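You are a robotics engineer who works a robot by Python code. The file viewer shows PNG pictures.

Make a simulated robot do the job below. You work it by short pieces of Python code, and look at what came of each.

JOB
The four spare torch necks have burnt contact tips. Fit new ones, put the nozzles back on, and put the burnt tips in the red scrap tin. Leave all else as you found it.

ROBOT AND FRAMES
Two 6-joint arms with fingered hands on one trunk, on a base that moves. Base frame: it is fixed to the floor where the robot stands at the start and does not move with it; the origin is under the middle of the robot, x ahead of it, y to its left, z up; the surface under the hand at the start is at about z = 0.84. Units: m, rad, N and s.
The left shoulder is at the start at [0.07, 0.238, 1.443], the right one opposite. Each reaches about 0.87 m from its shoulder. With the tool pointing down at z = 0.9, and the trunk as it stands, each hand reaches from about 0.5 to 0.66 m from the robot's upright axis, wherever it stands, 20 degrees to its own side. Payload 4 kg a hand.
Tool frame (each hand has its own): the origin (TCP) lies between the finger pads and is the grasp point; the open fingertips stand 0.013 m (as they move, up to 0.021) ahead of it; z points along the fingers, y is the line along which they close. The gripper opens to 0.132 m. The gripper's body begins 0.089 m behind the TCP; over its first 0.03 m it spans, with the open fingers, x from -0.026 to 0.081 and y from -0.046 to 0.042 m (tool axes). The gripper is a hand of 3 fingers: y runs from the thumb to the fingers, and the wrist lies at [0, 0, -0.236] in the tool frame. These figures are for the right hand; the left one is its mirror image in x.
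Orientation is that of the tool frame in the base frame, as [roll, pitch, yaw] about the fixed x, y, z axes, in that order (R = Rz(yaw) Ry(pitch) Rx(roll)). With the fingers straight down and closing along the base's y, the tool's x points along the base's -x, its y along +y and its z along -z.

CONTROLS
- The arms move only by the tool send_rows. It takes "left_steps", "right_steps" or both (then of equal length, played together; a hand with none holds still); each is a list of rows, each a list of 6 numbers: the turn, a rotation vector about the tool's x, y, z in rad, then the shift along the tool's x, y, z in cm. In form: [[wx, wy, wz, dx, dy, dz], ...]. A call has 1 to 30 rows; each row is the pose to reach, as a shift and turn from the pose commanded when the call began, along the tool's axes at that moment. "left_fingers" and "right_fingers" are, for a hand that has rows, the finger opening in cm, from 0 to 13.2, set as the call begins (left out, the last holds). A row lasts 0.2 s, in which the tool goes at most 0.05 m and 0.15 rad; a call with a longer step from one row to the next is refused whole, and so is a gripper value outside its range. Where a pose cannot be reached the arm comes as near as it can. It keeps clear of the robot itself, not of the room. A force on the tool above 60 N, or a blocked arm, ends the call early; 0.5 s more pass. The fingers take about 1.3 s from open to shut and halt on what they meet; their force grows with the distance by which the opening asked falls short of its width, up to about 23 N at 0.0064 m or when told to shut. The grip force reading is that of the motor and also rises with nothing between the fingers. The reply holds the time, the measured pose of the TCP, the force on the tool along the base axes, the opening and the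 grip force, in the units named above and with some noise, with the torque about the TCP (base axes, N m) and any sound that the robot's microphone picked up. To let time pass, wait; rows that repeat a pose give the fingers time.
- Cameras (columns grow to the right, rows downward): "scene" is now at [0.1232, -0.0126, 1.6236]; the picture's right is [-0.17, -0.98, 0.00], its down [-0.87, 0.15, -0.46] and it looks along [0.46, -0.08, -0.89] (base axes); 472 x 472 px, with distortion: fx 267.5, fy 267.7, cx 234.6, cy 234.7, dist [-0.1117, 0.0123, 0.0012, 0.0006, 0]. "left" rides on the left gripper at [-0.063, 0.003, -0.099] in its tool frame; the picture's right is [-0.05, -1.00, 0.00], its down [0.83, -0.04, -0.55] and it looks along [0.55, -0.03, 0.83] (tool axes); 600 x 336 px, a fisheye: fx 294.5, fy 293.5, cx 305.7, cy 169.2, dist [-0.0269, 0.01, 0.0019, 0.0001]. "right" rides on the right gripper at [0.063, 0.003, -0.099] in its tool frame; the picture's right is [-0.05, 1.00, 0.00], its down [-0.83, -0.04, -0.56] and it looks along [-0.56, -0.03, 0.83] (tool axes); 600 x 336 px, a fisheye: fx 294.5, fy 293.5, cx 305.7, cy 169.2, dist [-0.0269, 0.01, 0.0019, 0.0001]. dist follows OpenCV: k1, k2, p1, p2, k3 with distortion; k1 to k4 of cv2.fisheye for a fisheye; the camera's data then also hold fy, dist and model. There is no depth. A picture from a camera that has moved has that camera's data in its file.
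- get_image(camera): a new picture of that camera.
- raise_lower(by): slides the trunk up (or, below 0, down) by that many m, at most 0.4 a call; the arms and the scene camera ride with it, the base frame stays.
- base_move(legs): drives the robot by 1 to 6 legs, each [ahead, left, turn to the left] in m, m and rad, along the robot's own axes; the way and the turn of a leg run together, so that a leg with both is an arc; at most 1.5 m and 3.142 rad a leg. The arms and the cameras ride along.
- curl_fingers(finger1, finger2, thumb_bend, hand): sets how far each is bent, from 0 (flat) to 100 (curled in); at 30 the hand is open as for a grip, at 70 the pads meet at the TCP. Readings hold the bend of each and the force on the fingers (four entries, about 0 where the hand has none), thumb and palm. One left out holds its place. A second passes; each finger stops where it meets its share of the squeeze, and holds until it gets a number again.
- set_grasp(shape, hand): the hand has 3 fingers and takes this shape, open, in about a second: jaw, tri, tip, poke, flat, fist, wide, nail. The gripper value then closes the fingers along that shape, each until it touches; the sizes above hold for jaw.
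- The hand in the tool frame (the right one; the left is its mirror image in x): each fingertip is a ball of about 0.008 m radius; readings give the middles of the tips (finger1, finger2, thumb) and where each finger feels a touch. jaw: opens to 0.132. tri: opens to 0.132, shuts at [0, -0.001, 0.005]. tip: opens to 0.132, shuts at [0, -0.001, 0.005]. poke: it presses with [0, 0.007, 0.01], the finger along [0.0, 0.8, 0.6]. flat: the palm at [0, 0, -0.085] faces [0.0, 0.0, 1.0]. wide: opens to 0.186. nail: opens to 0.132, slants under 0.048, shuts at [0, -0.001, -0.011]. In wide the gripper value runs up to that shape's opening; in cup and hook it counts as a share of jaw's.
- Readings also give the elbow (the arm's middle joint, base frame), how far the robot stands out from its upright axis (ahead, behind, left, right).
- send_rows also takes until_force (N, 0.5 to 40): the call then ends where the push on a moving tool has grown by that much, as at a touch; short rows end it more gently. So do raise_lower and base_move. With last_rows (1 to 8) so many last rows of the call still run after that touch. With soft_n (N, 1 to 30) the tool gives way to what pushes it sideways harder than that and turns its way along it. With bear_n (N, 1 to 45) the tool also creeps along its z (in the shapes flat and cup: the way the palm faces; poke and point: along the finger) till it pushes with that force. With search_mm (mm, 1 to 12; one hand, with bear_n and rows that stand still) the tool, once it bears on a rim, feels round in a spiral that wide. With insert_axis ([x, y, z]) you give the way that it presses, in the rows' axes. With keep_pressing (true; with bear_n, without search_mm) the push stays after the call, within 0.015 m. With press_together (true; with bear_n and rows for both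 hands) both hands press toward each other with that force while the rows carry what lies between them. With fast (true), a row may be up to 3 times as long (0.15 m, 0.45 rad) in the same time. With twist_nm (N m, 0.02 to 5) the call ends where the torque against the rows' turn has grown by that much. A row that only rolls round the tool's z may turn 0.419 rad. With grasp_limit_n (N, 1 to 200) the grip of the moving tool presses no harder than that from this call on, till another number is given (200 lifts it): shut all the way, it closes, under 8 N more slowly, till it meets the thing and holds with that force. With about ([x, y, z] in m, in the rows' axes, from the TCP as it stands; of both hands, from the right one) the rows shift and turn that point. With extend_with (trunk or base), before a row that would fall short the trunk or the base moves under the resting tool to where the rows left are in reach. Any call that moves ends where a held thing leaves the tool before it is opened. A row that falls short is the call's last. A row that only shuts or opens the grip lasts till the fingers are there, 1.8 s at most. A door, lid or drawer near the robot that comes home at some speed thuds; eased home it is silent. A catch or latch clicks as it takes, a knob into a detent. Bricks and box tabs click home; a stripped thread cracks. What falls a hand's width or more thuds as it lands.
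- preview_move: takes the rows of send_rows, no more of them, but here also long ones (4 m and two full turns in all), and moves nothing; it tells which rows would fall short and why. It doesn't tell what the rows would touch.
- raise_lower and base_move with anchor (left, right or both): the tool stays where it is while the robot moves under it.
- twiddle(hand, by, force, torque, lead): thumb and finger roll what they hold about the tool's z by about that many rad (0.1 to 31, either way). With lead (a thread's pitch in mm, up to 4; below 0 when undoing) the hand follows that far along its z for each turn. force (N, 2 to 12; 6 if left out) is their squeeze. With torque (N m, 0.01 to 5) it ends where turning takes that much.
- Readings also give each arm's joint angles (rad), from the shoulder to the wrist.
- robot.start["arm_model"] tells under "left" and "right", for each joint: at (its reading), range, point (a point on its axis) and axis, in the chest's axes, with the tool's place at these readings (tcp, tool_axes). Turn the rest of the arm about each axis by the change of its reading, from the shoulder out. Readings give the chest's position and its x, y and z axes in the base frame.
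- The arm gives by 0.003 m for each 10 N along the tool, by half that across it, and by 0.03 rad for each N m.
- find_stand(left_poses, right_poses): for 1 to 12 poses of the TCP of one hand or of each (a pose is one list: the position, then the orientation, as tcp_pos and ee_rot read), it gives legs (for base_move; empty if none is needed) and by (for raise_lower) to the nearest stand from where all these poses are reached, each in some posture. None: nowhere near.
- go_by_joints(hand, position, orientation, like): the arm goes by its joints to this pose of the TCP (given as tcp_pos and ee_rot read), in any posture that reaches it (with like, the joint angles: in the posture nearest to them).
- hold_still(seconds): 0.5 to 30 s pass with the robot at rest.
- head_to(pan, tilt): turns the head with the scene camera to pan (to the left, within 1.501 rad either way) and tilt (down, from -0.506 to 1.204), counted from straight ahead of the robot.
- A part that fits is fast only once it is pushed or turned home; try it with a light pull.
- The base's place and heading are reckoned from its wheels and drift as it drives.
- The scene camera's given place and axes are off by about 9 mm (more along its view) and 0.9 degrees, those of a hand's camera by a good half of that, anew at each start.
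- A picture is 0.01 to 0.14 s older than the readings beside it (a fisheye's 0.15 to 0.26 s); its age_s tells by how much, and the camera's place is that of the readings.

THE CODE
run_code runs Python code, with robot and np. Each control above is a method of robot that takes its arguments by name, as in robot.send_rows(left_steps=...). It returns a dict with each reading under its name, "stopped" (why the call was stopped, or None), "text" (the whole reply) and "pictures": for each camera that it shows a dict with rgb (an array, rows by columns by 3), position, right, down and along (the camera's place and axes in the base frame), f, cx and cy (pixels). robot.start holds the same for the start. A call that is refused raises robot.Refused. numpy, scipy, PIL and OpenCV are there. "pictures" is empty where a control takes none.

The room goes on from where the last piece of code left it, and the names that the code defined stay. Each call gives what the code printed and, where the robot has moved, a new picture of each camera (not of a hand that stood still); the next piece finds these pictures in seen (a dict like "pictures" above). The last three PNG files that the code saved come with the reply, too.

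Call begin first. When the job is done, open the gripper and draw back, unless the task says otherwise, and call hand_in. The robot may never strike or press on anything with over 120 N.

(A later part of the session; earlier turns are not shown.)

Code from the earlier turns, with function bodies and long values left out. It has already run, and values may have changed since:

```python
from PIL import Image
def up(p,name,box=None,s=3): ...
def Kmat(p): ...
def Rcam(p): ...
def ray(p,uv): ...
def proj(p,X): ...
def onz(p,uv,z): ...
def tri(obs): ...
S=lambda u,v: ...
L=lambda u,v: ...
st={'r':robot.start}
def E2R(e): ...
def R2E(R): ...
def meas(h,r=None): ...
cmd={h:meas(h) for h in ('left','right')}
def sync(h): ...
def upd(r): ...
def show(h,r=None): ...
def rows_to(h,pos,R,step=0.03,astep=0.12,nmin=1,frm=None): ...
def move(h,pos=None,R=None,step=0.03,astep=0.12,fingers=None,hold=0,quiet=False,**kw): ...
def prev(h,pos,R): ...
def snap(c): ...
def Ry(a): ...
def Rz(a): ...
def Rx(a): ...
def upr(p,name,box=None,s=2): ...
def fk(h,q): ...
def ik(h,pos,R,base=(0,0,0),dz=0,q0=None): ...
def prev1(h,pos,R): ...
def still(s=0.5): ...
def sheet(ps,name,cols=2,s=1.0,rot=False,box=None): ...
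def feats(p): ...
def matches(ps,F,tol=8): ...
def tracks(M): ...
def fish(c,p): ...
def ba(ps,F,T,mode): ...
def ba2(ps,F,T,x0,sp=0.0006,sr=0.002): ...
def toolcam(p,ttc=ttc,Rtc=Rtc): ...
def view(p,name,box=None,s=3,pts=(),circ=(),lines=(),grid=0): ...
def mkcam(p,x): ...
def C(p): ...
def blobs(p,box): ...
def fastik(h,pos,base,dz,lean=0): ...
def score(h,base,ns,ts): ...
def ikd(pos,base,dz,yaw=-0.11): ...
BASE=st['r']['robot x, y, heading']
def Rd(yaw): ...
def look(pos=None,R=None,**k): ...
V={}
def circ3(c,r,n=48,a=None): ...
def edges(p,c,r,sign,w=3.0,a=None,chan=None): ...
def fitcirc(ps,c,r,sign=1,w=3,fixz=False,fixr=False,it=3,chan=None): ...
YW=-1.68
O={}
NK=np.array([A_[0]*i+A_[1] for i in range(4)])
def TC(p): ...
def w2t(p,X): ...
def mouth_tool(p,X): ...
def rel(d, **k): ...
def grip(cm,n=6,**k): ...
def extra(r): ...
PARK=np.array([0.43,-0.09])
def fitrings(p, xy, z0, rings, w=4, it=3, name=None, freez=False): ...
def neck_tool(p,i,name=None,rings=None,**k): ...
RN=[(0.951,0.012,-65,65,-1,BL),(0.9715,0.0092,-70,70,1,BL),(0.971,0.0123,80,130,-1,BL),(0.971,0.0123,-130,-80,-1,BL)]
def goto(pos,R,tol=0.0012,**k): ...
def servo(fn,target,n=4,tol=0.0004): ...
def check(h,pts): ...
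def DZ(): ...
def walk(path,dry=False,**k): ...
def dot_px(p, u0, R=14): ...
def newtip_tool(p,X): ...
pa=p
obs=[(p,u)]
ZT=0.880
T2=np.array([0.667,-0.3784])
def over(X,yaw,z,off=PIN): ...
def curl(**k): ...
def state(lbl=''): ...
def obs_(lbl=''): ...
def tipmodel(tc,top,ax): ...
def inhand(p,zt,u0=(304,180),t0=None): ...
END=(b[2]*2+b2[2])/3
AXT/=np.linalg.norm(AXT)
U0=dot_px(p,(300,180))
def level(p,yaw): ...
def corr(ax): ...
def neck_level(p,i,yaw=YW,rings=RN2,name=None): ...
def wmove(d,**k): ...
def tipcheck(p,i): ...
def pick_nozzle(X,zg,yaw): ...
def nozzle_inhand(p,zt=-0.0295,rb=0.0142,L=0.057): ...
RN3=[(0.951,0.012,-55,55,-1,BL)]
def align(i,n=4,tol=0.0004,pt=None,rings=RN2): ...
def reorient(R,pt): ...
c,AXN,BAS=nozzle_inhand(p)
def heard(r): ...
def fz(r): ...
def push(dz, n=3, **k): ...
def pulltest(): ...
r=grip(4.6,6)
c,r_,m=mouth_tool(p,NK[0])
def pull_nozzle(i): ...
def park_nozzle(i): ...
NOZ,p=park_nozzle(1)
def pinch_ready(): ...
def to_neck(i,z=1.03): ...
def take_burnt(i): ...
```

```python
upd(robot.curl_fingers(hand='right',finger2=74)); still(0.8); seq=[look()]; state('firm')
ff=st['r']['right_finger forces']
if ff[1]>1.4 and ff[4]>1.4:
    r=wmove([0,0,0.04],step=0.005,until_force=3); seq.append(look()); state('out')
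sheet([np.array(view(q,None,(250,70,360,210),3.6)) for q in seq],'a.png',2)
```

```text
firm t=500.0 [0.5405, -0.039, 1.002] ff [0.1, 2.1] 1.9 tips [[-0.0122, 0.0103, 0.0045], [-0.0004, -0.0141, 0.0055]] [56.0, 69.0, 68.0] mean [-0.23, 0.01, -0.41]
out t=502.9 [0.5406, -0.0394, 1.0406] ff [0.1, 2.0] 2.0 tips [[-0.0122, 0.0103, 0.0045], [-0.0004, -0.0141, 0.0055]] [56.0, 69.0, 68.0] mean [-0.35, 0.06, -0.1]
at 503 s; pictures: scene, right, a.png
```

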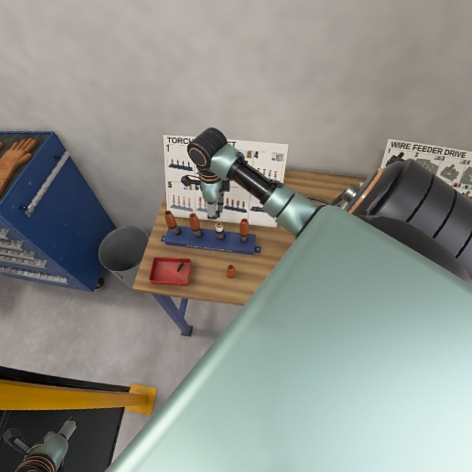

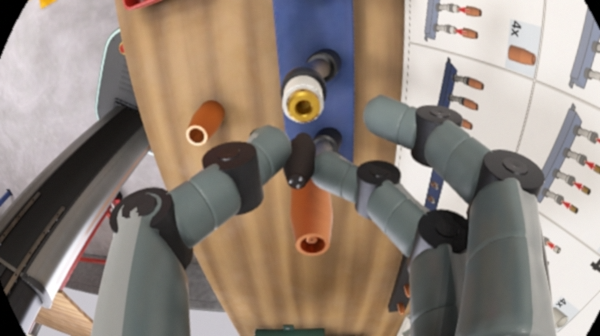

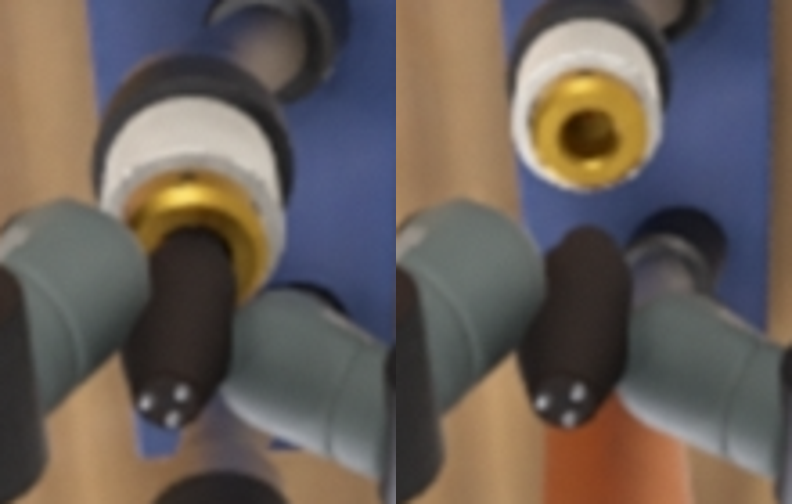

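```python
def to_tin(i,y=0.12):
    ok=walk([([NK[i][0]-0.06,NK[i][1]*0.8,1.02],YW),([0.45,0.03+0.4*max(NK[i][1],0),0.96],YW),([0.427,y,0.92],YW)],step=0.015); assert ok
    p=look(); seq=[p]; state('over tin')
    r=move('right',[0.426,y,0.883],Rd(YW),step=0.005,until_force=3)
    r=curl(finger2=62,thumb_bend=64); still(0.5)
    wmove([0,0,0.05],step=0.015); p=look(); seq.append(p); state('up')
    sheet(seq,'a.png',1,1.6)
to_tin(1,0.125)
```

```text
t=508.4 right pos [0.4256 0.1252 0.9171] rot [3.137 0.005 1.463] F [0.8, -0.2, 0.2] T [0.03, 0.02, 0.02] w 0.0305 gf 1.6 ff [0.0, 1.9, 0.0, 0.0, 2.1, 0.0] stop None
over tin t=509.0 [0.4258, 0.1251, 0.917] ff [0.1, 1.9] 2.0 tips [[-0.0122, 0.0103, 0.0045], [-0.0008, -0.0129, 0.0049]] [56.0, 69.0, 68.0] mean [0.24, 0.07, -0.44]
t=511.1 right pos [0.4268 0.1267 0.8829] rot [3.138 0.007 1.465] F [0.6, 0.0, 0.0] T [0.03, 0.03, 0.0] w 0.0305 gf 1.8 ff [0.0, 1.8, 0.0, 0.0, 2.0, 0.1] stop None
t=512.3 right pos [0.4271 0.1266 0.8831] rot [3.137 0.005 1.466] F [0.0, 0.1, -0.4] T [-0.02, 0.03, 0.01] w 0.0362 gf 0.1 ff [0.1, 0.0, 0.0, 0.0, 0.0, 0.0] stop None
  tips [[0.0125, 0.0314, 0.0054], [-0.0118, 0.0181, 0.0045], [0.0002, -0.0186, 0.0046]] [56.0, 64.0, 63.0]
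  > right_mean force: [0.13, -0.1, -0.11]
up t=514.6 [0.4244, 0.1247, 0.9322] ff [0.0, 0.1] 0.1 tips [[-0.0126, 0.0213, 0.0052], [0.0002, -0.0186, 0.0046]] [56.0, 62.0, 63.0] mean [-0.18, 0.05, 0.24]
at 515 s; pictures: scene, right, a.png
```

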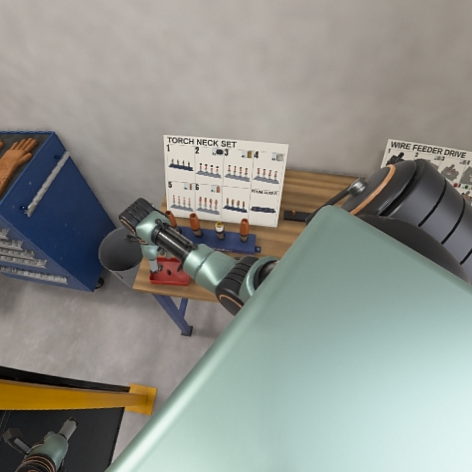

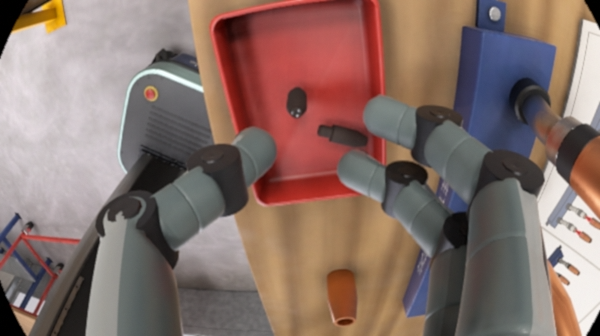

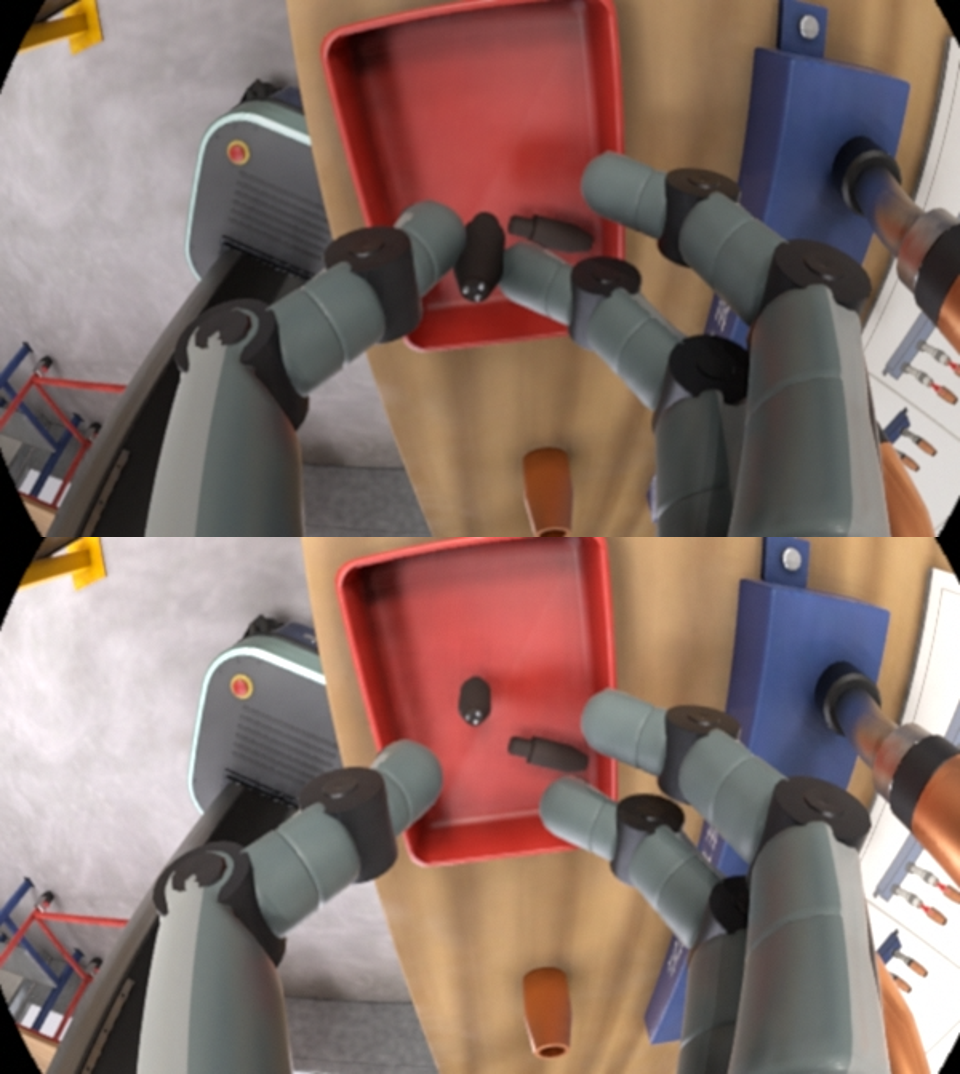

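```python
T3=onz(pa,dot_px(pa,(171,103),6),ZT)[:2]; T4=onz(pa,(68,87.5),ZT)[:2]; q=obs[2][0]; T1=onz(q,dot_px(q,(443,61),6),ZT)[:2]
print(T1,T2,T3,T4)
for dz in (0.048,0.03,0.015,0.0):
    print(dz)
    for pos in ([*T3,0.872],[*T3,0.915],[*T4,0.872],[*T4,0.915],[0.62,-0.38,0.915],[0.57,-0.30,0.92]): print('  ',np.round(pos,3),ikd(np.array(pos),BASE,dz,0.2))
```

```text
[ 0.6743 -0.3105] [ 0.667  -0.3784] [ 0.66   -0.4462] [ 0.6532 -0.5137]
0.048
   [ 0.66  -0.446  0.872] None
   [ 0.66  -0.446  0.915] [-0.2637  1.0355  0.      0.7271  1.4103 -1.0009 -1.7154]
   [ 0.653 -0.514  0.872] None
   [ 0.653 -0.514  0.915] [-0.1599  1.0229  0.      0.4106  1.4978 -1.0074 -2.0302]
   [ 0.62  -0.38   0.915] [-0.4978  1.0885  0.      1.1445  1.3501 -0.9257 -1.3233]
   [ 0.57 -0.3   0.92] [-0.5405  1.0624  0.      1.4632  1.123  -0.9834 -0.96  ]
0.03
   [ 0.66  -0.446  0.872] [-0.0792  0.9509  0.      0.523   1.3028 -1.0006 -1.8402]
   [ 0.66  -0.446  0.915] [-0.3787  1.1031  0.      0.8318  1.4958 -0.984  -1.6538]
   [ 0.653 -0.514  0.872] None
   [ 0.653 -0.514  0.915] [-0.356   1.0916  0.      0.5981  1.6218 -0.9859 -1.9221]
   [ 0.62  -0.38   0.915] [-0.5966  1.1776  0.      1.2143  1.4383 -0.8826 -1.2777]
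   [ 0.57 -0.3   0.92] [-0.6191  1.1629  0.      1.5228  1.1953 -0.936  -0.9018]
0.015
   [ 0.66  -0.446  0.872] [-0.1965  1.0008  0.      0.6572  1.3669 -1.0042 -1.7579]
   [ 0.66  -0.446  0.915] [-0.4774  1.1669  0.      0.9052  1.5801 -0.9579 -1.6145]
   [ 0.653 -0.514  0.872] None
   [ 0.653 -0.514  0.915] [-0.4887  1.1526  0.      0.7017  1.7244 -0.9574 -1.8699]
   [ 0.62  -0.38   0.915] [-0.7008  1.2719  0.      1.2674  1.5394 -0.822  -1.2475]
   [ 0.57 -0.3   0.92] [-0.7076  1.2739  0.      1.5693  1.2755 -0.8654 -0.849 ]
0.0
   [ 0.66  -0.446  0.872] [-0.296   1.0535  0.      0.7585  1.4328 -0.9976 -1.6966]
   [ 0.66  -0.446  0.915] [-0.5886  1.2418  0.      0.9697  1.6856 -0.9171 -1.587 ]
   [ 0.653 -0.514  0.872] [-0.2242  1.042   0.      0.4759  1.5352 -1.0028 -1.9916]
   [ 0.653 -0.514  0.915] [-0.6234  1.2216  0.      0.7851  1.8448 -0.9174 -1.839 ]
   [ 0.62  -0.38   0.915] [-0.8659  1.4161  0.      1.3167  1.7167 -0.7065 -1.2399]
   [ 0.57 -0.3   0.92] [-0.8816  1.4765  0.      1.6131  1.4264 -0.6968 -0.7815]
at 515 s; pictures: none, as the robot has not moved
```

```python
GO=[([0.44,0.04,0.96],YW),([0.44,-0.10,0.96],YW),([0.47,-0.20,0.94],YW),([0.555,-0.27,0.93],-1.0),([0.58,-0.32,0.92],0.2),([0.63,-0.39,0.92],0.2),([0.654,-0.447,0.93],0.2)]
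walk(GO,True)
```

```text
[0.44, 0.04, 0.96] -1.68 [ 0.1334  0.0784  0.      1.5877  0.0788 -1.7237  1.0346]
[0.44, -0.1, 0.96] -1.68 [-0.2373  0.4662  0.      1.8968  0.4535 -1.6288  1.1779]
[0.47, -0.2, 0.94] -1.68 [-0.5074  0.854   0.      1.8594  0.7642 -1.266   1.2599]
[0.555, -0.27, 0.93] -1.0 [-0.5273  1.0517  0.      1.566   1.0544 -1.0437  0.3482]
[0.58, -0.32, 0.92] 0.2 [-0.5701  1.099   0.      1.4144  1.197  -0.939  -1.0198]
[0.63, -0.39, 0.92] 0.2 [-0.4845  1.1023  0.      1.0991  1.3886 -0.9341 -1.3756]
[0.654, -0.447, 0.93] 0.2 [-0.4216  1.111   0.      0.8642  1.517  -0.9613 -1.636 ]
every row is in reach
at 515 s; pictures: scene
```

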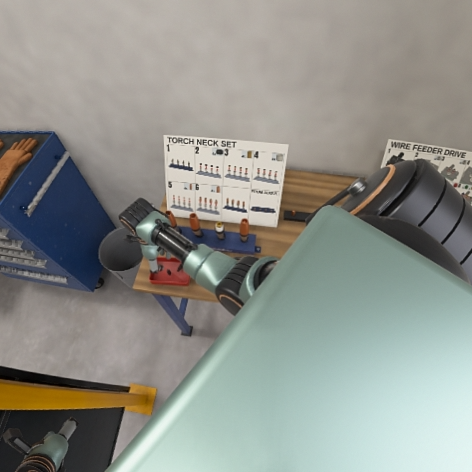

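```python
def trunk(by):
    r=upd(robot.raise_lower(by=by)); still(0.5); sync('right'); sync('left'); print('trunk',r['stopped'],r['trunk travel left (down, up)'],meas('right')[0])
PIN=np.array([-0.0062,0.0005])
def take_new(X,yaw):
    global END,AXT,U0
    goto(*over(X,yaw,0.897))
    p=servo(lambda p:newtip_tool(p,X)[0],PIN,n=2,tol=0.0007)
    r=rel([0,0,meas('right')[0][2]-0.8728],step=0.005,until_force=3); assert not r['stopped']
    p=servo(lambda p:newtip_tool(p,X)[0],PIN,n=5,tol=0.0005); seq=[p]
    c,u0=newtip_tool(p,X); print(c,u0)
    upd(robot.curl_fingers(hand='right',thumb_bend=68.6+(c[1]-0.0005)/0.0015)); p=look(); seq.append(p); print('pre',dot_px(p,u0)-u0)
    upd(robot.curl_fingers(hand='right',finger2=73)); still(0.8)
    p=look(); seq.append(p); state('pinch'); print(dot_px(p,u0)-u0)
    r=wmove([0,0,0.004],step=0.002,until_force=3); p=look(); seq.append(p); state('4mm'); print(dot_px(p,u0)-u0)
    sheet([np.array(view(q,None,(250,100,370,220),3.3)) for q in seq],'a.png',4)
    return c[2]
assert walk(GO)
trunk(-0.028)
zt=take_new(T3,0.2)
```

```text
t=525.5 right pos [ 0.6544 -0.4466  0.9302] rot [ 3.141  0.001 -2.938] F [-0.4, 0.3, 0.1] T [0.02, 0.01, -0.01] w 0.0362 gf 0.2 ff [0.1, 0.0, 0.0, 0.0, 0.0, 0.0] stop None
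trunk None [-0.907, 0.033] [ 0.6545 -0.4454  0.9016]
  servo [0.13 0.13] [ 0.6534 -0.4472  0.8979]
t=530.9 right pos [ 0.6541 -0.4474  0.8725] rot [-3.141 -0.001 -2.939] F [-0.7, -0.3, -0.3] T [0.02, -0.02, -0.01] w 0.0362 gf 0.0 ff [0.0, 0.0, 0.1, 0.0, 0.0, 0.0] stop None
  servo [-0.91  0.08] [ 0.6542 -0.4475  0.8726]
  servo [0.5  0.49] [ 0.6542 -0.4468  0.872 ]
  servo [ 0.04 -0.21] [ 0.6545 -0.4467  0.8732]
[-0.0062  0.0003 -0.0068] [302.684  178.8736]
pre [3.9398 0.4868]
pinch t=538.1 [0.6546, -0.4467, 0.8733] ff [0.0, 2.0] 2.0 tips [[-0.0115, 0.0111, 0.0036], [-0.0001, -0.0122, 0.0053]] [56.0, 69.0, 69.0] mean [-0.17, 0.35, 0.37]
[-0.1341 -0.2377]
4mm t=539.6 [0.6545, -0.4473, 0.8767] ff [0.1, 2.0] 2.0 tips [[-0.0115, 0.0111, 0.0036], [-0.0001, -0.0122, 0.0053]] [56.0, 69.0, 69.0] mean [-0.16, -0.18, -0.19]
[-0.4347 -0.5814]
at 540 s; pictures: scene, right, left, a.png
```

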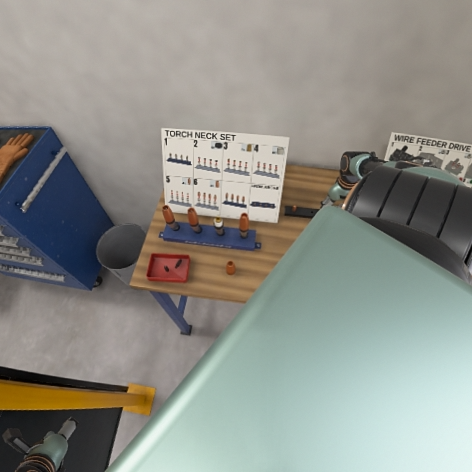

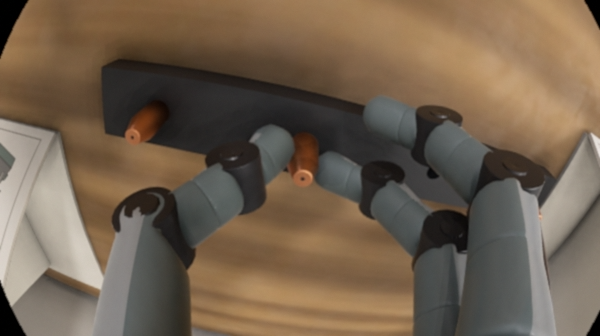

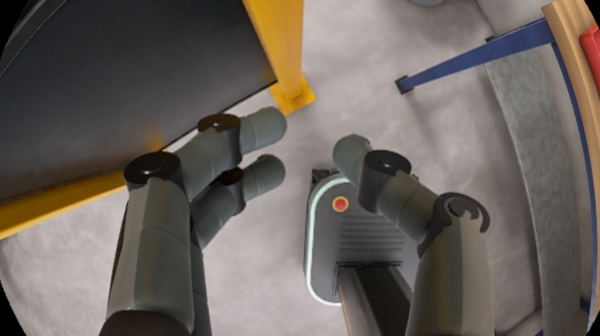

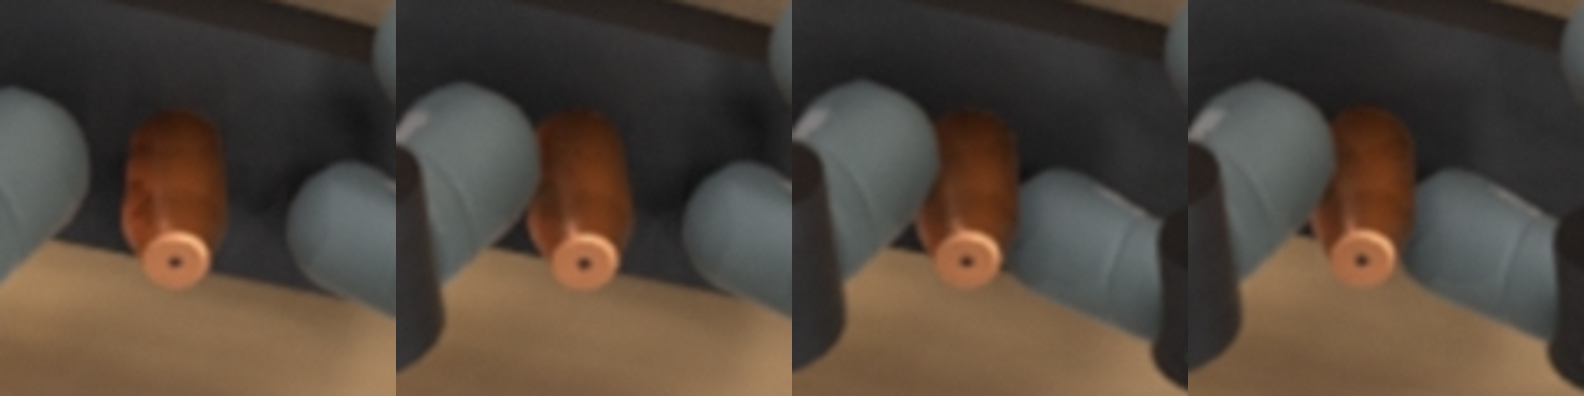

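```python
def lift_new(zt):
    global END,AXT,U0
    r=wmove([0,0,0.016],step=0.003,until_force=3); p=look(); state('out'); b=inhand(p,zt)
    END,AXT,U0=b[2],b[1],dot_px(p,(302,180),12); Image.fromarray(b[3]).save('b.png')
def hover_tip(i):
    p=look(); u=dot_px(p,U0,12); print('dot moved',u-U0); state(); assert np.linalg.norm(u-U0)<2
    R=Rd(YW)@corr(AXT)
    goto(np.array([*NK[i][:2],0.978+0.014])-R@END,R,step=0.01)
    p,d,ze=align(i,n=1,tol=0.001); neck_level(p,i,name='a.png'); return ze
RET=[([0.63,-0.39,0.92],0.2),([0.58,-0.32,0.92],0.2),([0.555,-0.27,0.93],-1.0),([0.47,-0.20,0.95],YW),([0.445,-0.10,0.97],YW)]
lift_new(zt)
trunk(0.028)
def ret(i):
    assert walk(RET+[([0.455,NK[i][1]*0.6-0.02,0.99],YW),([NK[i][0]-0.06,NK[i][1]-0.005,1.025],YW)],step=0.015,astep=0.1)
ret(1); ze=hover_tip(1)
```

```text
out t=541.9 [0.6532, -0.447, 0.893] ff [0.0, 2.1] 2.0 tips [[-0.0115, 0.0111, 0.0036], [-0.0001, -0.0122, 0.0053]] [56.0, 69.0, 69.0] mean [0.6, -0.11, -0.25]
  top [-5.8838  0.1319 -6.8051] end [-5.9641  1.4201 27.1704] tilt deg [-0.1355  2.1709]
trunk None [-0.935, 0.005] [ 0.6543 -0.4465  0.9206]
t=556.3 right pos [ 0.4804 -0.0509  1.0242] rot [3.134 0.001 1.462] F [0.2, -0.2, -0.2] T [0.0, 0.02, 0.0] w 0.0297 gf 2.3 ff [0.0, 2.0, 0.1, 0.0, 2.0, 0.0] stop None
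dot moved [-0.0299 -0.0025]
 t=556.9 [0.4803, -0.051, 1.0241] ff [0.0, 2.1] 2.0 tips [[-0.0115, 0.0111, 0.0036], [-0.0001, -0.0122, 0.0053]] [56.0, 69.0, 69.0] mean [-0.01, 0.04, -0.39]
  align [ 0.2  -1.18] end z 0.9912 0.12 44
  align [-0.16 -0.12] end z 0.9909 0.13 44
at 563 s; pictures: scene, right, left, b.png, a.png
```

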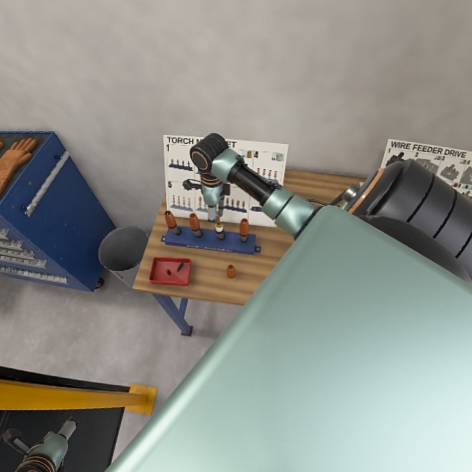

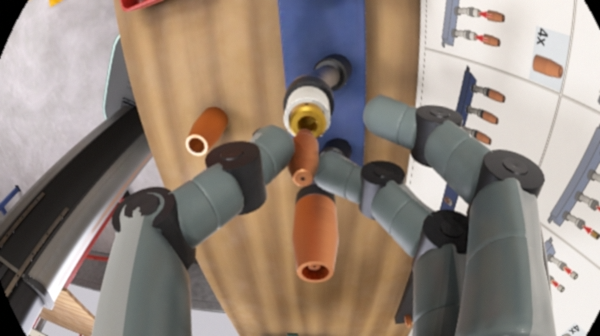

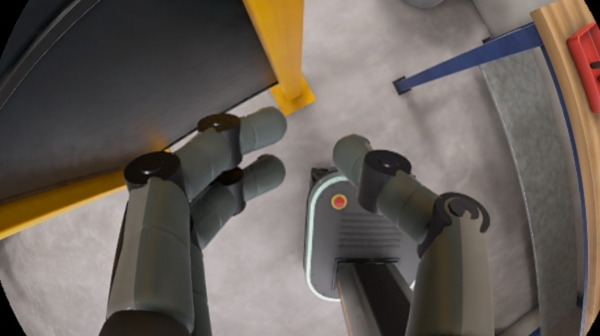

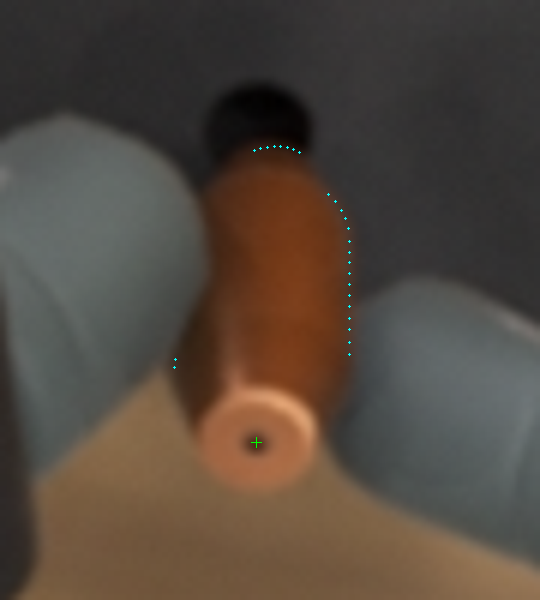

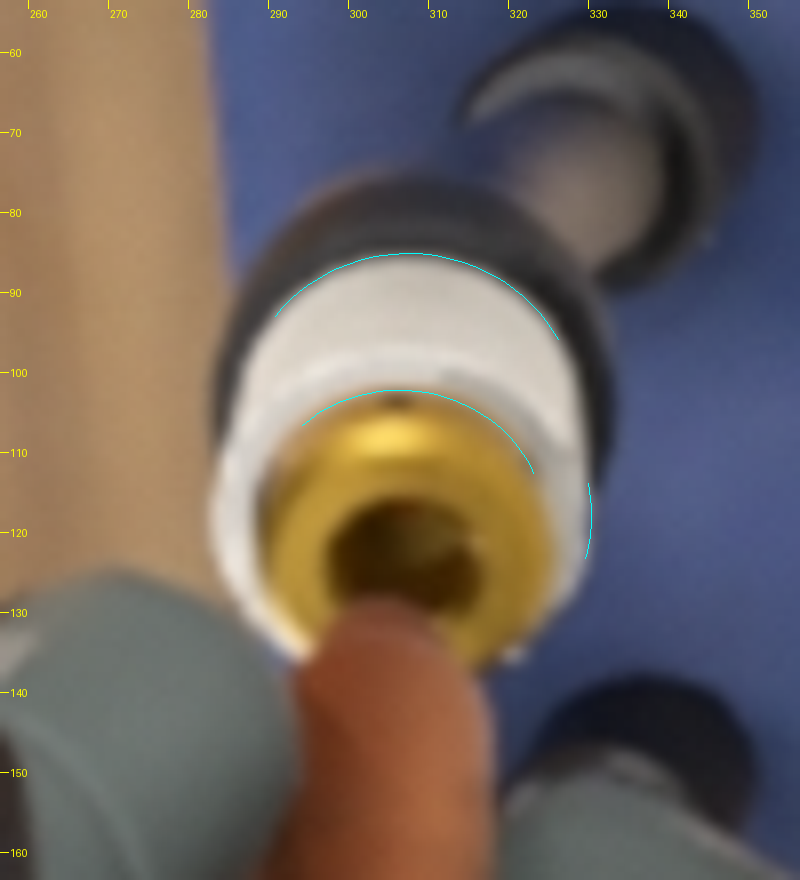

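```python
END=END+[0,-0.0004,0]
def insert_tip(i,ze):
    wmove([0,0,0.9805-ze],step=0.003)
    p,d,ze=align(i,n=5); seq=[p]
    assert np.hypot(*d)<0.0008
    landed=False
    for k in range(8):
        r=push(-0.0035 if k<2 else -0.0018,until_force=2.5)
        p,d,ze=align(i,n=0); du=dot_px(p,U0,12)-U0; print('   dot',du)
        if k==1: seq.append(p)
        if r['stopped'] or fz(st['r'])[2]>0.7 or np.linalg.norm(du)>4: landed=ze<0.972; break
    seq.append(p)
    if landed:
        push(0.0006); curl(finger2=61,thumb_bend=62); still(0.5)
        wmove([0,0,0.03],step=0.008)
        goto(np.array([*NK[i][:2],1.025]),Rd(YW))
        p=look(); seq.append(p); tipcheck(p,i)
    sheet([np.array(view(q,None,(255,55,355,205),4)) for q in seq],'a.png',4); print('landed',landed)
insert_tip(1,ze)
```

```text
align [-0.33 -0.17] end z 0.9814 0.15 44
  push [0.5399, -0.0386, 1.0053] [-0.03, -0.05, -0.16]  []
  align [-0.69  0.39] end z 0.9781 0.17 44
   dot [-0.0526 -0.0806]
  push [0.5406, -0.0409, 1.0013] [-0.16, -0.5, -0.11]  []
  align [-0.06 -0.1 ] end z 0.9739 0.18 44
   dot [-0.2328 -0.6738]
  push [0.5411, -0.0401, 0.9998] [0.36, -0.37, -0.51]  []
  align [-0.33 -0.1 ] end z 0.9726 0.15 44
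   dot [-0.2804 -0.8719]
  push [0.5403, -0.0407, 0.9983] [-0.1, -0.06, -0.2]  []
  align [-0.95 -0.19] end z 0.9711 0.16 44
   dot [-0.0435 -1.7385]
  push [0.5405, -0.0392, 0.996] [-0.05, 0.18, -0.35]  []
  align [-0.04 -0.52] end z 0.9688 0.21 44
   dot [ 0.113  -0.9961]
  push [0.5397, -0.0381, 0.9959] [0.9, -0.18, 1.57] stopped in row 4 (right hand): the force on the tool changed by as much as was asked; the commanded pose now lies on the row's line, as far along as the tool got []
  align [-0.8  -0.09] end z 0.9688 0.14 44
   dot [-0.6146  0.1442]
  push [0.5398, -0.0382, 0.996] [0.43, -0.89, 0.79]  []
t=577.4 right pos [ 0.5398 -0.0384  0.9964] rot [-3.107  0.001  1.46 ] F [0.0, -0.2, -0.7] T [0.02, -0.01, 0.01] w 0.0388 gf 0.0 ff [0.0, 0.1, 0.0, 0.1, 0.1, 0.0] stop None
  tips [[0.0125, 0.0314, 0.0054], [-0.0121, 0.0203, 0.0038], [0.0, -0.0224, 0.0039]] [56.0, 63.0, 62.0]
  > right_mean force: [0.01, -0.24, 0.1]
  tip top off axis (mm) [-0.2404  0.1458] 0.11
landed True
at 582 s; pictures: scene, right, a.png
```

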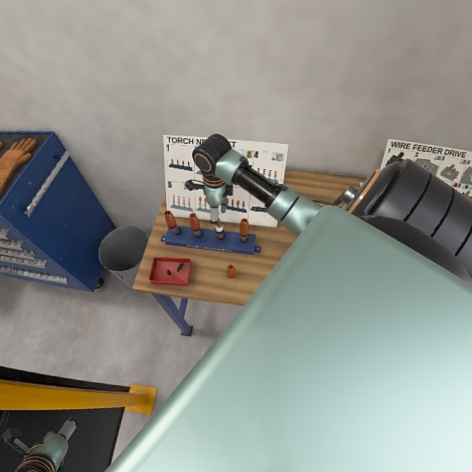

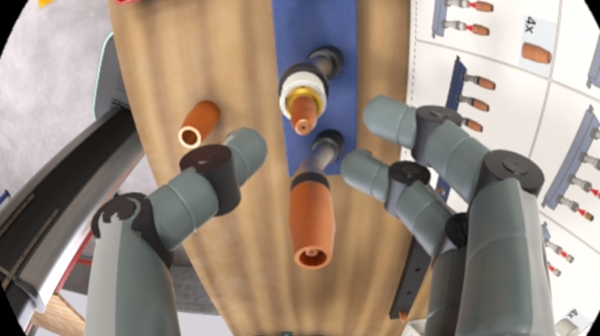

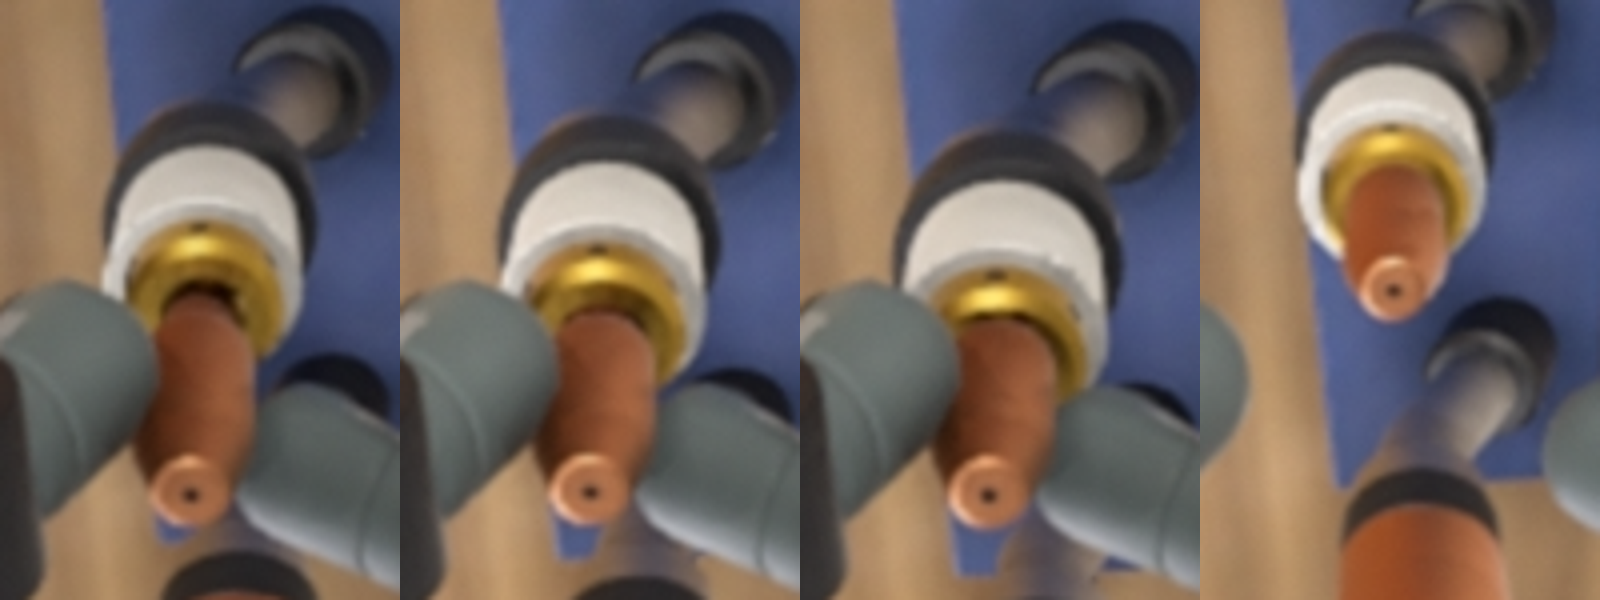

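```python
def fetch_nozzle(i):
    assert walk([([NK[i][0]-0.06,NK[i][1]-0.005,1.03],YW),([0.45,NK[i][1]*0.5-0.05,0.985],YW),([*PARK,0.95],YW)])
    upd(robot.set_grasp(shape='jaw',hand='right')); grip(4.6,7,grasp_limit_n=200)
    p=look(); c,r_,m=mouth_tool(p,NOZ); X=p['tool'][0]+p['tool'][1]@c; print('nozzle at',X,r_,m)
    assert np.linalg.norm(X-NOZ)<0.004 and abs(r_-0.008)<0.0004
    pick_nozzle(X,0.866,YW); still(1.0)
    rel([0,0,-0.03],step=0.008); p=look(); nozzle_inhand(p)
    assert walk([([*PARK,0.95],YW),([0.45,NK[i][1]*0.5-0.05,0.985],YW),([NK[i][0]-0.055,NK[i][1]-0.01,1.04],YW),([*NK[i][:2],1.048],YW)])
def over_nozzle(i):
    global AXN,BAS
    p=look(); c,AXN,BAS=nozzle_inhand(p)
    R=Rd(YW)@corr(AXN); goto(np.array([*NK[i][:2],1.016])-R@BAS,R,step=0.015)
    p,d,ze=align(i,n=2,tol=0.001,pt=BAS,rings=RN3); seq=[p]
    r=wmove([0,0,0.977-ze],step=0.004,until_force=3); assert not r['stopped']
    p=look(); c,AXN,BAS=nozzle_inhand(p); reorient(Rd(YW)@corr(AXN),BAS)
    p,d,ze=align(i,n=3,tol=0.0007,pt=BAS,rings=RN3); seq.append(p)
    sheet([np.array(view(q,None,(250,50,370,240),4)) for q in seq],'a.png',2)
fetch_nozzle(1); over_nozzle(1)
```

```text
t=585.3 right pos [ 0.4297 -0.0926  0.9498] rot [ 3.136 -0.003  1.469] F [0.4, 0.2, -0.3] T [0.0, 0.02, -0.01] w 0.0397 gf 0.0 ff [0.0, 0.1, 0.1, 0.2, 0.1, 0.0] stop None
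t=589.6 right pos [ 0.4301 -0.0925  0.9498] rot [ 3.136 -0.003  1.469] F [0.8, 1.3, -0.1] T [0.0, 0.0, -0.02] w 0.0463 gf 0.0 ff [0.1, 0.0, 0.1, 0.0, 0.0, 0.0] stop None
  tips [[0.0126, 0.031, 0.005], [-0.012, 0.0313, 0.0051], [0.0003, -0.0315, 0.004]] [56.0, 56.0, 56.0]
nozzle at [ 0.4304 -0.0874  0.8955] 0.008035937699083267 0.04402771007511533
  servo [-0.65 -1.11] [ 0.4306 -0.0864  0.9178]
  servo [-0.08  0.14] [ 0.4286 -0.0868  0.9175]
t=597.7 right pos [ 0.4294 -0.0862  0.8656] rot [-3.141 -0.001  1.462] F [-0.7, 0.1, -0.5] T [-0.02, -0.03, -0.04] w 0.0463 gf 0.1 ff [0.0, 0.1, 0.0, 0.1, 0.0, 0.0] stop None
  servo [0.34 0.3 ] [ 0.4291 -0.0865  0.8658]
t=600.8 right pos [ 0.4292 -0.0867  0.8655] rot [-3.141 -0.001  1.462] F [-0.3, 1.0, -0.6] T [0.04, 0.0, -0.01] w 0.0238 gf 16.1 ff [6.4, 7.8, 0.0, 0.0, 13.2, 0.0] stop None
  tips [[0.0117, 0.0192, 0.0046], [-0.0124, 0.0191, 0.005], [-0.0005, -0.0204, 0.0046]] [64.0, 64.0, 63.0]
  > right_mean force: [-0.03, 0.03, 0.07]
  > right_touch: [[0.008, 0.0159, 0.0047], [-0.0079, 0.0134, 0.0048], [0.002, -0.0136, 0.0038]]
(array([ 0.001 ,  0.0027, -0.03  ]), np.float64(0.007980997357060671), np.float64(0.03002536815566864))
t=603.7 right pos [ 0.4302 -0.0874  0.8966] rot [-3.141 -0.001  1.462] F [0.1, -0.4, -0.4] T [-0.02, -0.02, 0.0] w 0.0235 gf 22.9 ff [11.3, 11.6, 0.0, 0.0, 20.3, 0.0] stop None
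  mouth [  0.195    1.8591 -29.5   ] 0.05 base [ 1.8817  1.6426 27.5   ] 0.12 21 tilt [ 1.6946 -0.2175]
t=608.0 right pos [ 0.5412 -0.0448  1.0487] rot [-3.139 -0.001  1.462] F [-0.4, -0.2, -0.6] T [0.02, -0.01, 0.01] w 0.0236 gf 23.3 ff [11.6, 11.6, 0.0, 0.1, 20.1, 0.1] stop None
  mouth [  0.3861   1.8879 -29.5   ] 0.05 base [ 2.2476  1.8765 27.5   ] 0.14 19 tilt [ 1.8701 -0.0114]
  align [0.02 0.53] end z 1.0164 0.04 19
  mouth [  0.4179   1.8795 -29.5   ] 0.05 base [ 1.6877  1.3917 27.5   ] 0.12 21 tilt [ 1.276  -0.4902]
  align [0.19 1.16] end z 0.9763 0.07 19
  align [0.17 0.  ] end z 0.9776 0.05 19
at 617 s; pictures: scene, right, a.png
```

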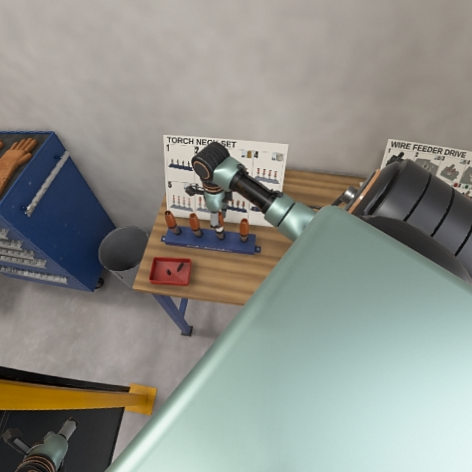

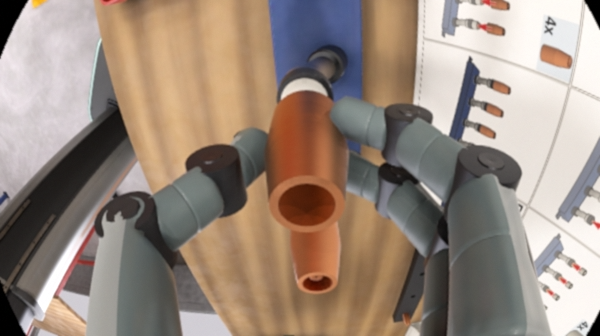

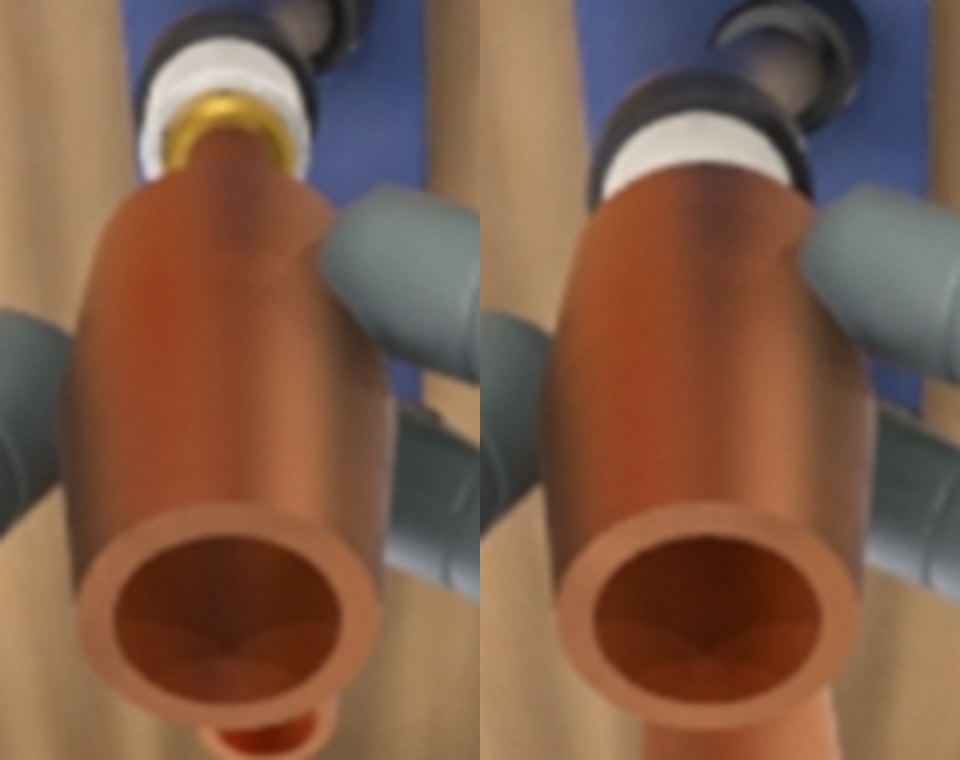

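```python
def seat_nozzle(i):
    snapd=False
    for k in range(22):
        r=push(-0.003 if k<5 else -0.0025,until_force=15); snapd|=any('snap' in h for h in heard(r))
        z=r['right_tcp_pos'][2]
        if r['stopped'] or fz(r)[2]>18 or (fz(r)[2]>6 and z>0.988): break
    print('snap',snapd)
    if not snapd: return
    ok=pulltest(); print('holds',ok)
    grip(4.6,6); sync('right')
    wmove([0,0,0.055],step=0.012)
    goto(np.array([*NK[i][:2],1.04]),Rd(YW))
    p=look(); c,r_,m=mouth_tool(p,NK[i]); print(c,r_,p['tool'][0]+p['tool'][1]@c,O[i,2])
    sheet([np.array(view(q,None,(250,30,370,160),5)) for q in (V[i,2],p)],'a.png',2)
seat_nozzle(1)
```

```text
push [0.5385, -0.0478, 1.0013] [-0.09, -0.25, -1.16]  []
  push [0.5389, -0.0463, 0.9983] [-0.13, -0.04, -0.62]  []
  push [0.5385, -0.0477, 0.9943] [0.0, -0.02, -1.06]  []
  push [0.5388, -0.0474, 0.9916] [0.28, 0.2, -0.81]  []
  push [0.5384, -0.0468, 0.9895] [0.1, -0.05, -1.01]  []
  push [0.5389, -0.0471, 0.9875] [0.48, -0.97, 0.88]  []
  push [0.5379, -0.0459, 0.9855] [0.09, -1.48, 3.02]  []
  push [0.5381, -0.0461, 0.9848] [0.11, -0.53, 3.59]  []
  push [0.5385, -0.0465, 0.983] [0.04, -0.77, 6.46]  []
  push [0.5385, -0.0474, 0.9825] [0.16, -0.97, 8.61]  []
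  push [0.538, -0.0455, 0.9807] [-1.14, -1.5, 11.0]  []
  push [0.5386, -0.0464, 0.9783] [-0.13, -2.19, 9.5]  ['heard: snap']
  push [0.5383, -0.047, 0.9767] [0.51, -2.19, 14.79]  []
  push [0.5382, -0.047, 0.975] [-0.6, -4.07, 17.16]  []
  push [0.5379, -0.0471, 0.9747] [0.04, -2.63, 19.69]  []
snap True
  push [0.538, -0.0472, 0.9749] [-1.84, -2.15, 15.71]  []
  push [0.5381, -0.0471, 0.9752] [-1.66, -3.01, 12.13]  []
  push [0.5375, -0.047, 0.9771] [-0.35, -2.38, 6.34]  []
  push [0.5375, -0.047, 0.9776] [-0.22, -1.62, 0.39]  []
  push [0.5382, -0.0471, 0.9773] [0.01, 0.33, -2.43]  []
  push [0.5383, -0.0471, 0.9776] [-0.65, 0.28, -4.9]  []
  push [0.5383, -0.0472, 0.9775] [-1.29, 1.23, -3.81]  []
holds True
t=645.4 right pos [ 0.5383 -0.0477  0.9772] rot [3.128 0.016 1.461] F [0.3, 0.4, -0.2] T [0.0, 0.02, -0.02] w 0.0456 gf 0.0 ff [0.0, 0.0, 0.0, 0.1, 0.0, 0.0] stop None
  tips [[0.0119, 0.0307, 0.0063], [-0.012, 0.0297, 0.0047], [0.0004, -0.0317, 0.0035]] [56.0, 56.0, 56.0]
[0.001  0.0009 0.0328] 0.008039628204066876 [ 0.5396 -0.0462  1.0075] [ 0.5403 -0.0465  1.0075]
at 650 s; pictures: scene, right, a.png
```

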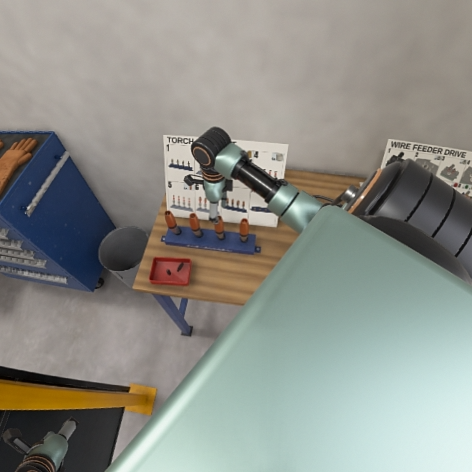

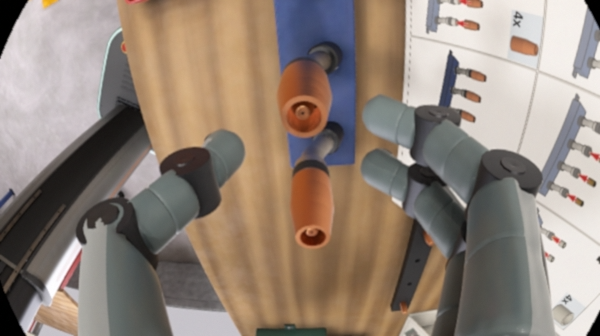

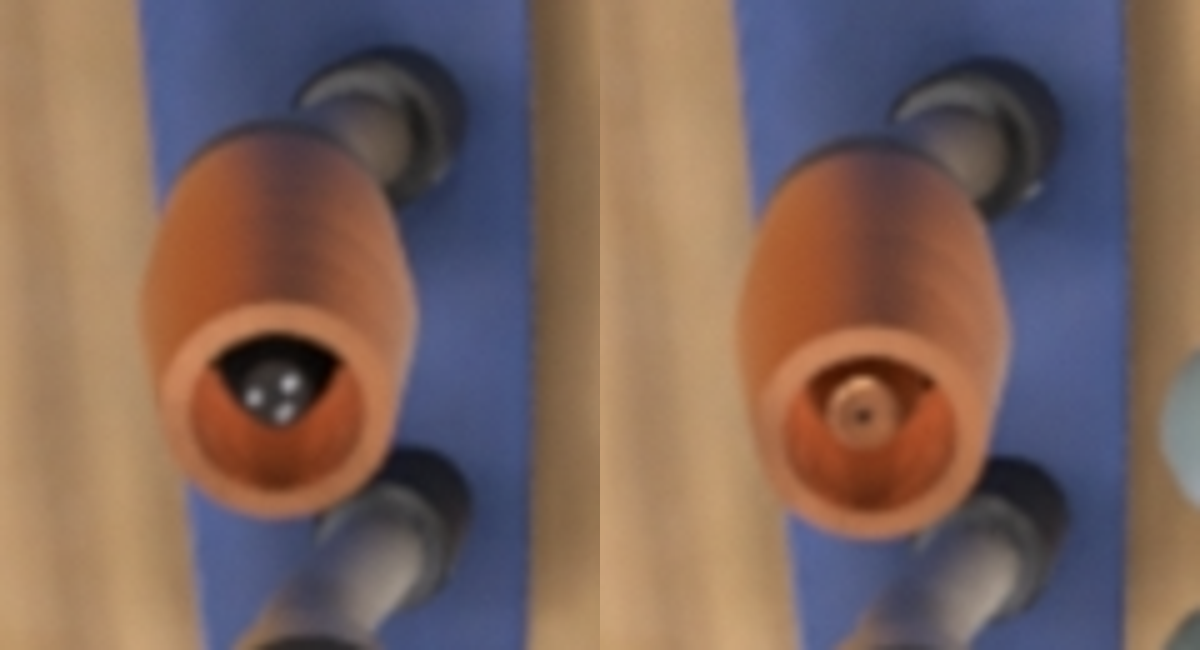

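```python
move('right',[*NK[2][:2],1.04],Rd(YW),quiet=True)
p=pull_nozzle(2); up(p,'b.png',None,1.5)
NOZ,p=park_nozzle(2)
```

```text
servo [ 0.95 -0.55] [0.5486 0.0325 1.0291]
  servo [-0.16 -0.24] [0.5475 0.0333 1.0285]
t=658.9 right pos [0.5471 0.0339 0.9772] rot [3.137 0.001 1.462] F [0.5, -0.3, 0.2] T [0.02, 0.0, -0.02] w 0.0456 gf 0.0 ff [0.0, 0.0, 0.1, 0.0, 0.1, 0.1] stop None
  servo [0.62 0.29] [0.5472 0.0339 0.9774]
t=662.9 right pos [0.5471 0.0338 0.9772] rot [3.135 0.    1.459] F [1.2, 0.7, 1.0] T [0.01, -0.01, 0.0] w 0.0234 gf 16.1 ff [9.1, 7.8, 0.0, 0.0, 13.4, 0.0] stop None
  tips [[0.0118, 0.0165, 0.0049], [-0.0121, 0.0177, 0.0053], [0.0, -0.0208, 0.003]] [64.0, 64.0, 62.0]
  > right_mean force: [0.38, 0.06, 0.17]
  > right_touch: [[0.0081, 0.0149, 0.0051], [-0.0082, 0.0141, 0.0055], [0.0, -0.0151, 0.0027]]
  push [0.5472, 0.0324, 0.9788] [1.0, 1.8, -5.9]  []
  push [0.5469, 0.0341, 0.9859] [0.5, 1.1, 1.8]  ['heard: pop']
  push [0.5464, 0.0336, 0.9891] [0.8, 0.4, -1.2]  []
  push [0.5464, 0.0335, 0.991] [-0.5, 0.5, -1.5]  []
  push [0.5458, 0.0332, 0.9964] [0.1, 0.3, -0.6]  []
  push [0.5462, 0.0342, 0.998] [0.7, 0.0, -1.1]  []
  mouth [ -0.7133   1.0954 -29.5   ] 0.03 base [ 0.1674  0.2478 27.5   ] 0.14 21 tilt [ 0.885  -0.8518]
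t=674.5 right pos [0.5457 0.0333 1.055 ] rot [-3.137 -0.001  1.46 ] F [0.2, -0.7, -0.9] T [0.0, -0.02, 0.02] w 0.0232 gf 23.0 ff [12.5, 13.4, 0.0, 0.0, 20.4, 0.1] stop None
t=680.7 right pos [ 0.4264 -0.0906  0.8836] rot [-3.136 -0.001  1.462] F [-0.6, -0.6, -1.7] T [-0.05, -0.01, 0.03] w 0.0232 gf 22.9 ff [13.0, 13.7, 0.1, 0.0, 20.2, 0.0] stop None
t=683.7 right pos [ 0.4296 -0.0893  0.8649] rot [-3.138 -0.001  1.462] F [-0.3, -0.1, 0.0] T [0.06, -0.04, 0.01] w 0.0237 gf 23.0 ff [13.6, 14.2, 0.2, 0.1, 20.8, 0.0] stop stopped in row 13 (right hand): the force on the tool changed by as much as was asked; the commanded pose now lies on the row's line, as far along as the tool got
t=685.9 right pos [ 0.4296 -0.0893  0.8648] rot [-3.138 -0.001  1.462] F [-0.5, -0.2, -0.1] T [0.03, 0.02, 0.01] w 0.0461 gf 0.1 ff [0.0, 0.1, 0.1, 0.0, 0.1, 0.0] stop None
  tips [[0.0116, 0.0318, 0.0048], [-0.0119, 0.0319, 0.0057], [-0.0002, -0.0323, 0.0042]] [56.0, 56.0, 56.0]
parked [ 0.429  -0.089   0.8955] 0.008055977800264848 0.033084368394141646
at 688 s; pictures: scene, right, b.png
```

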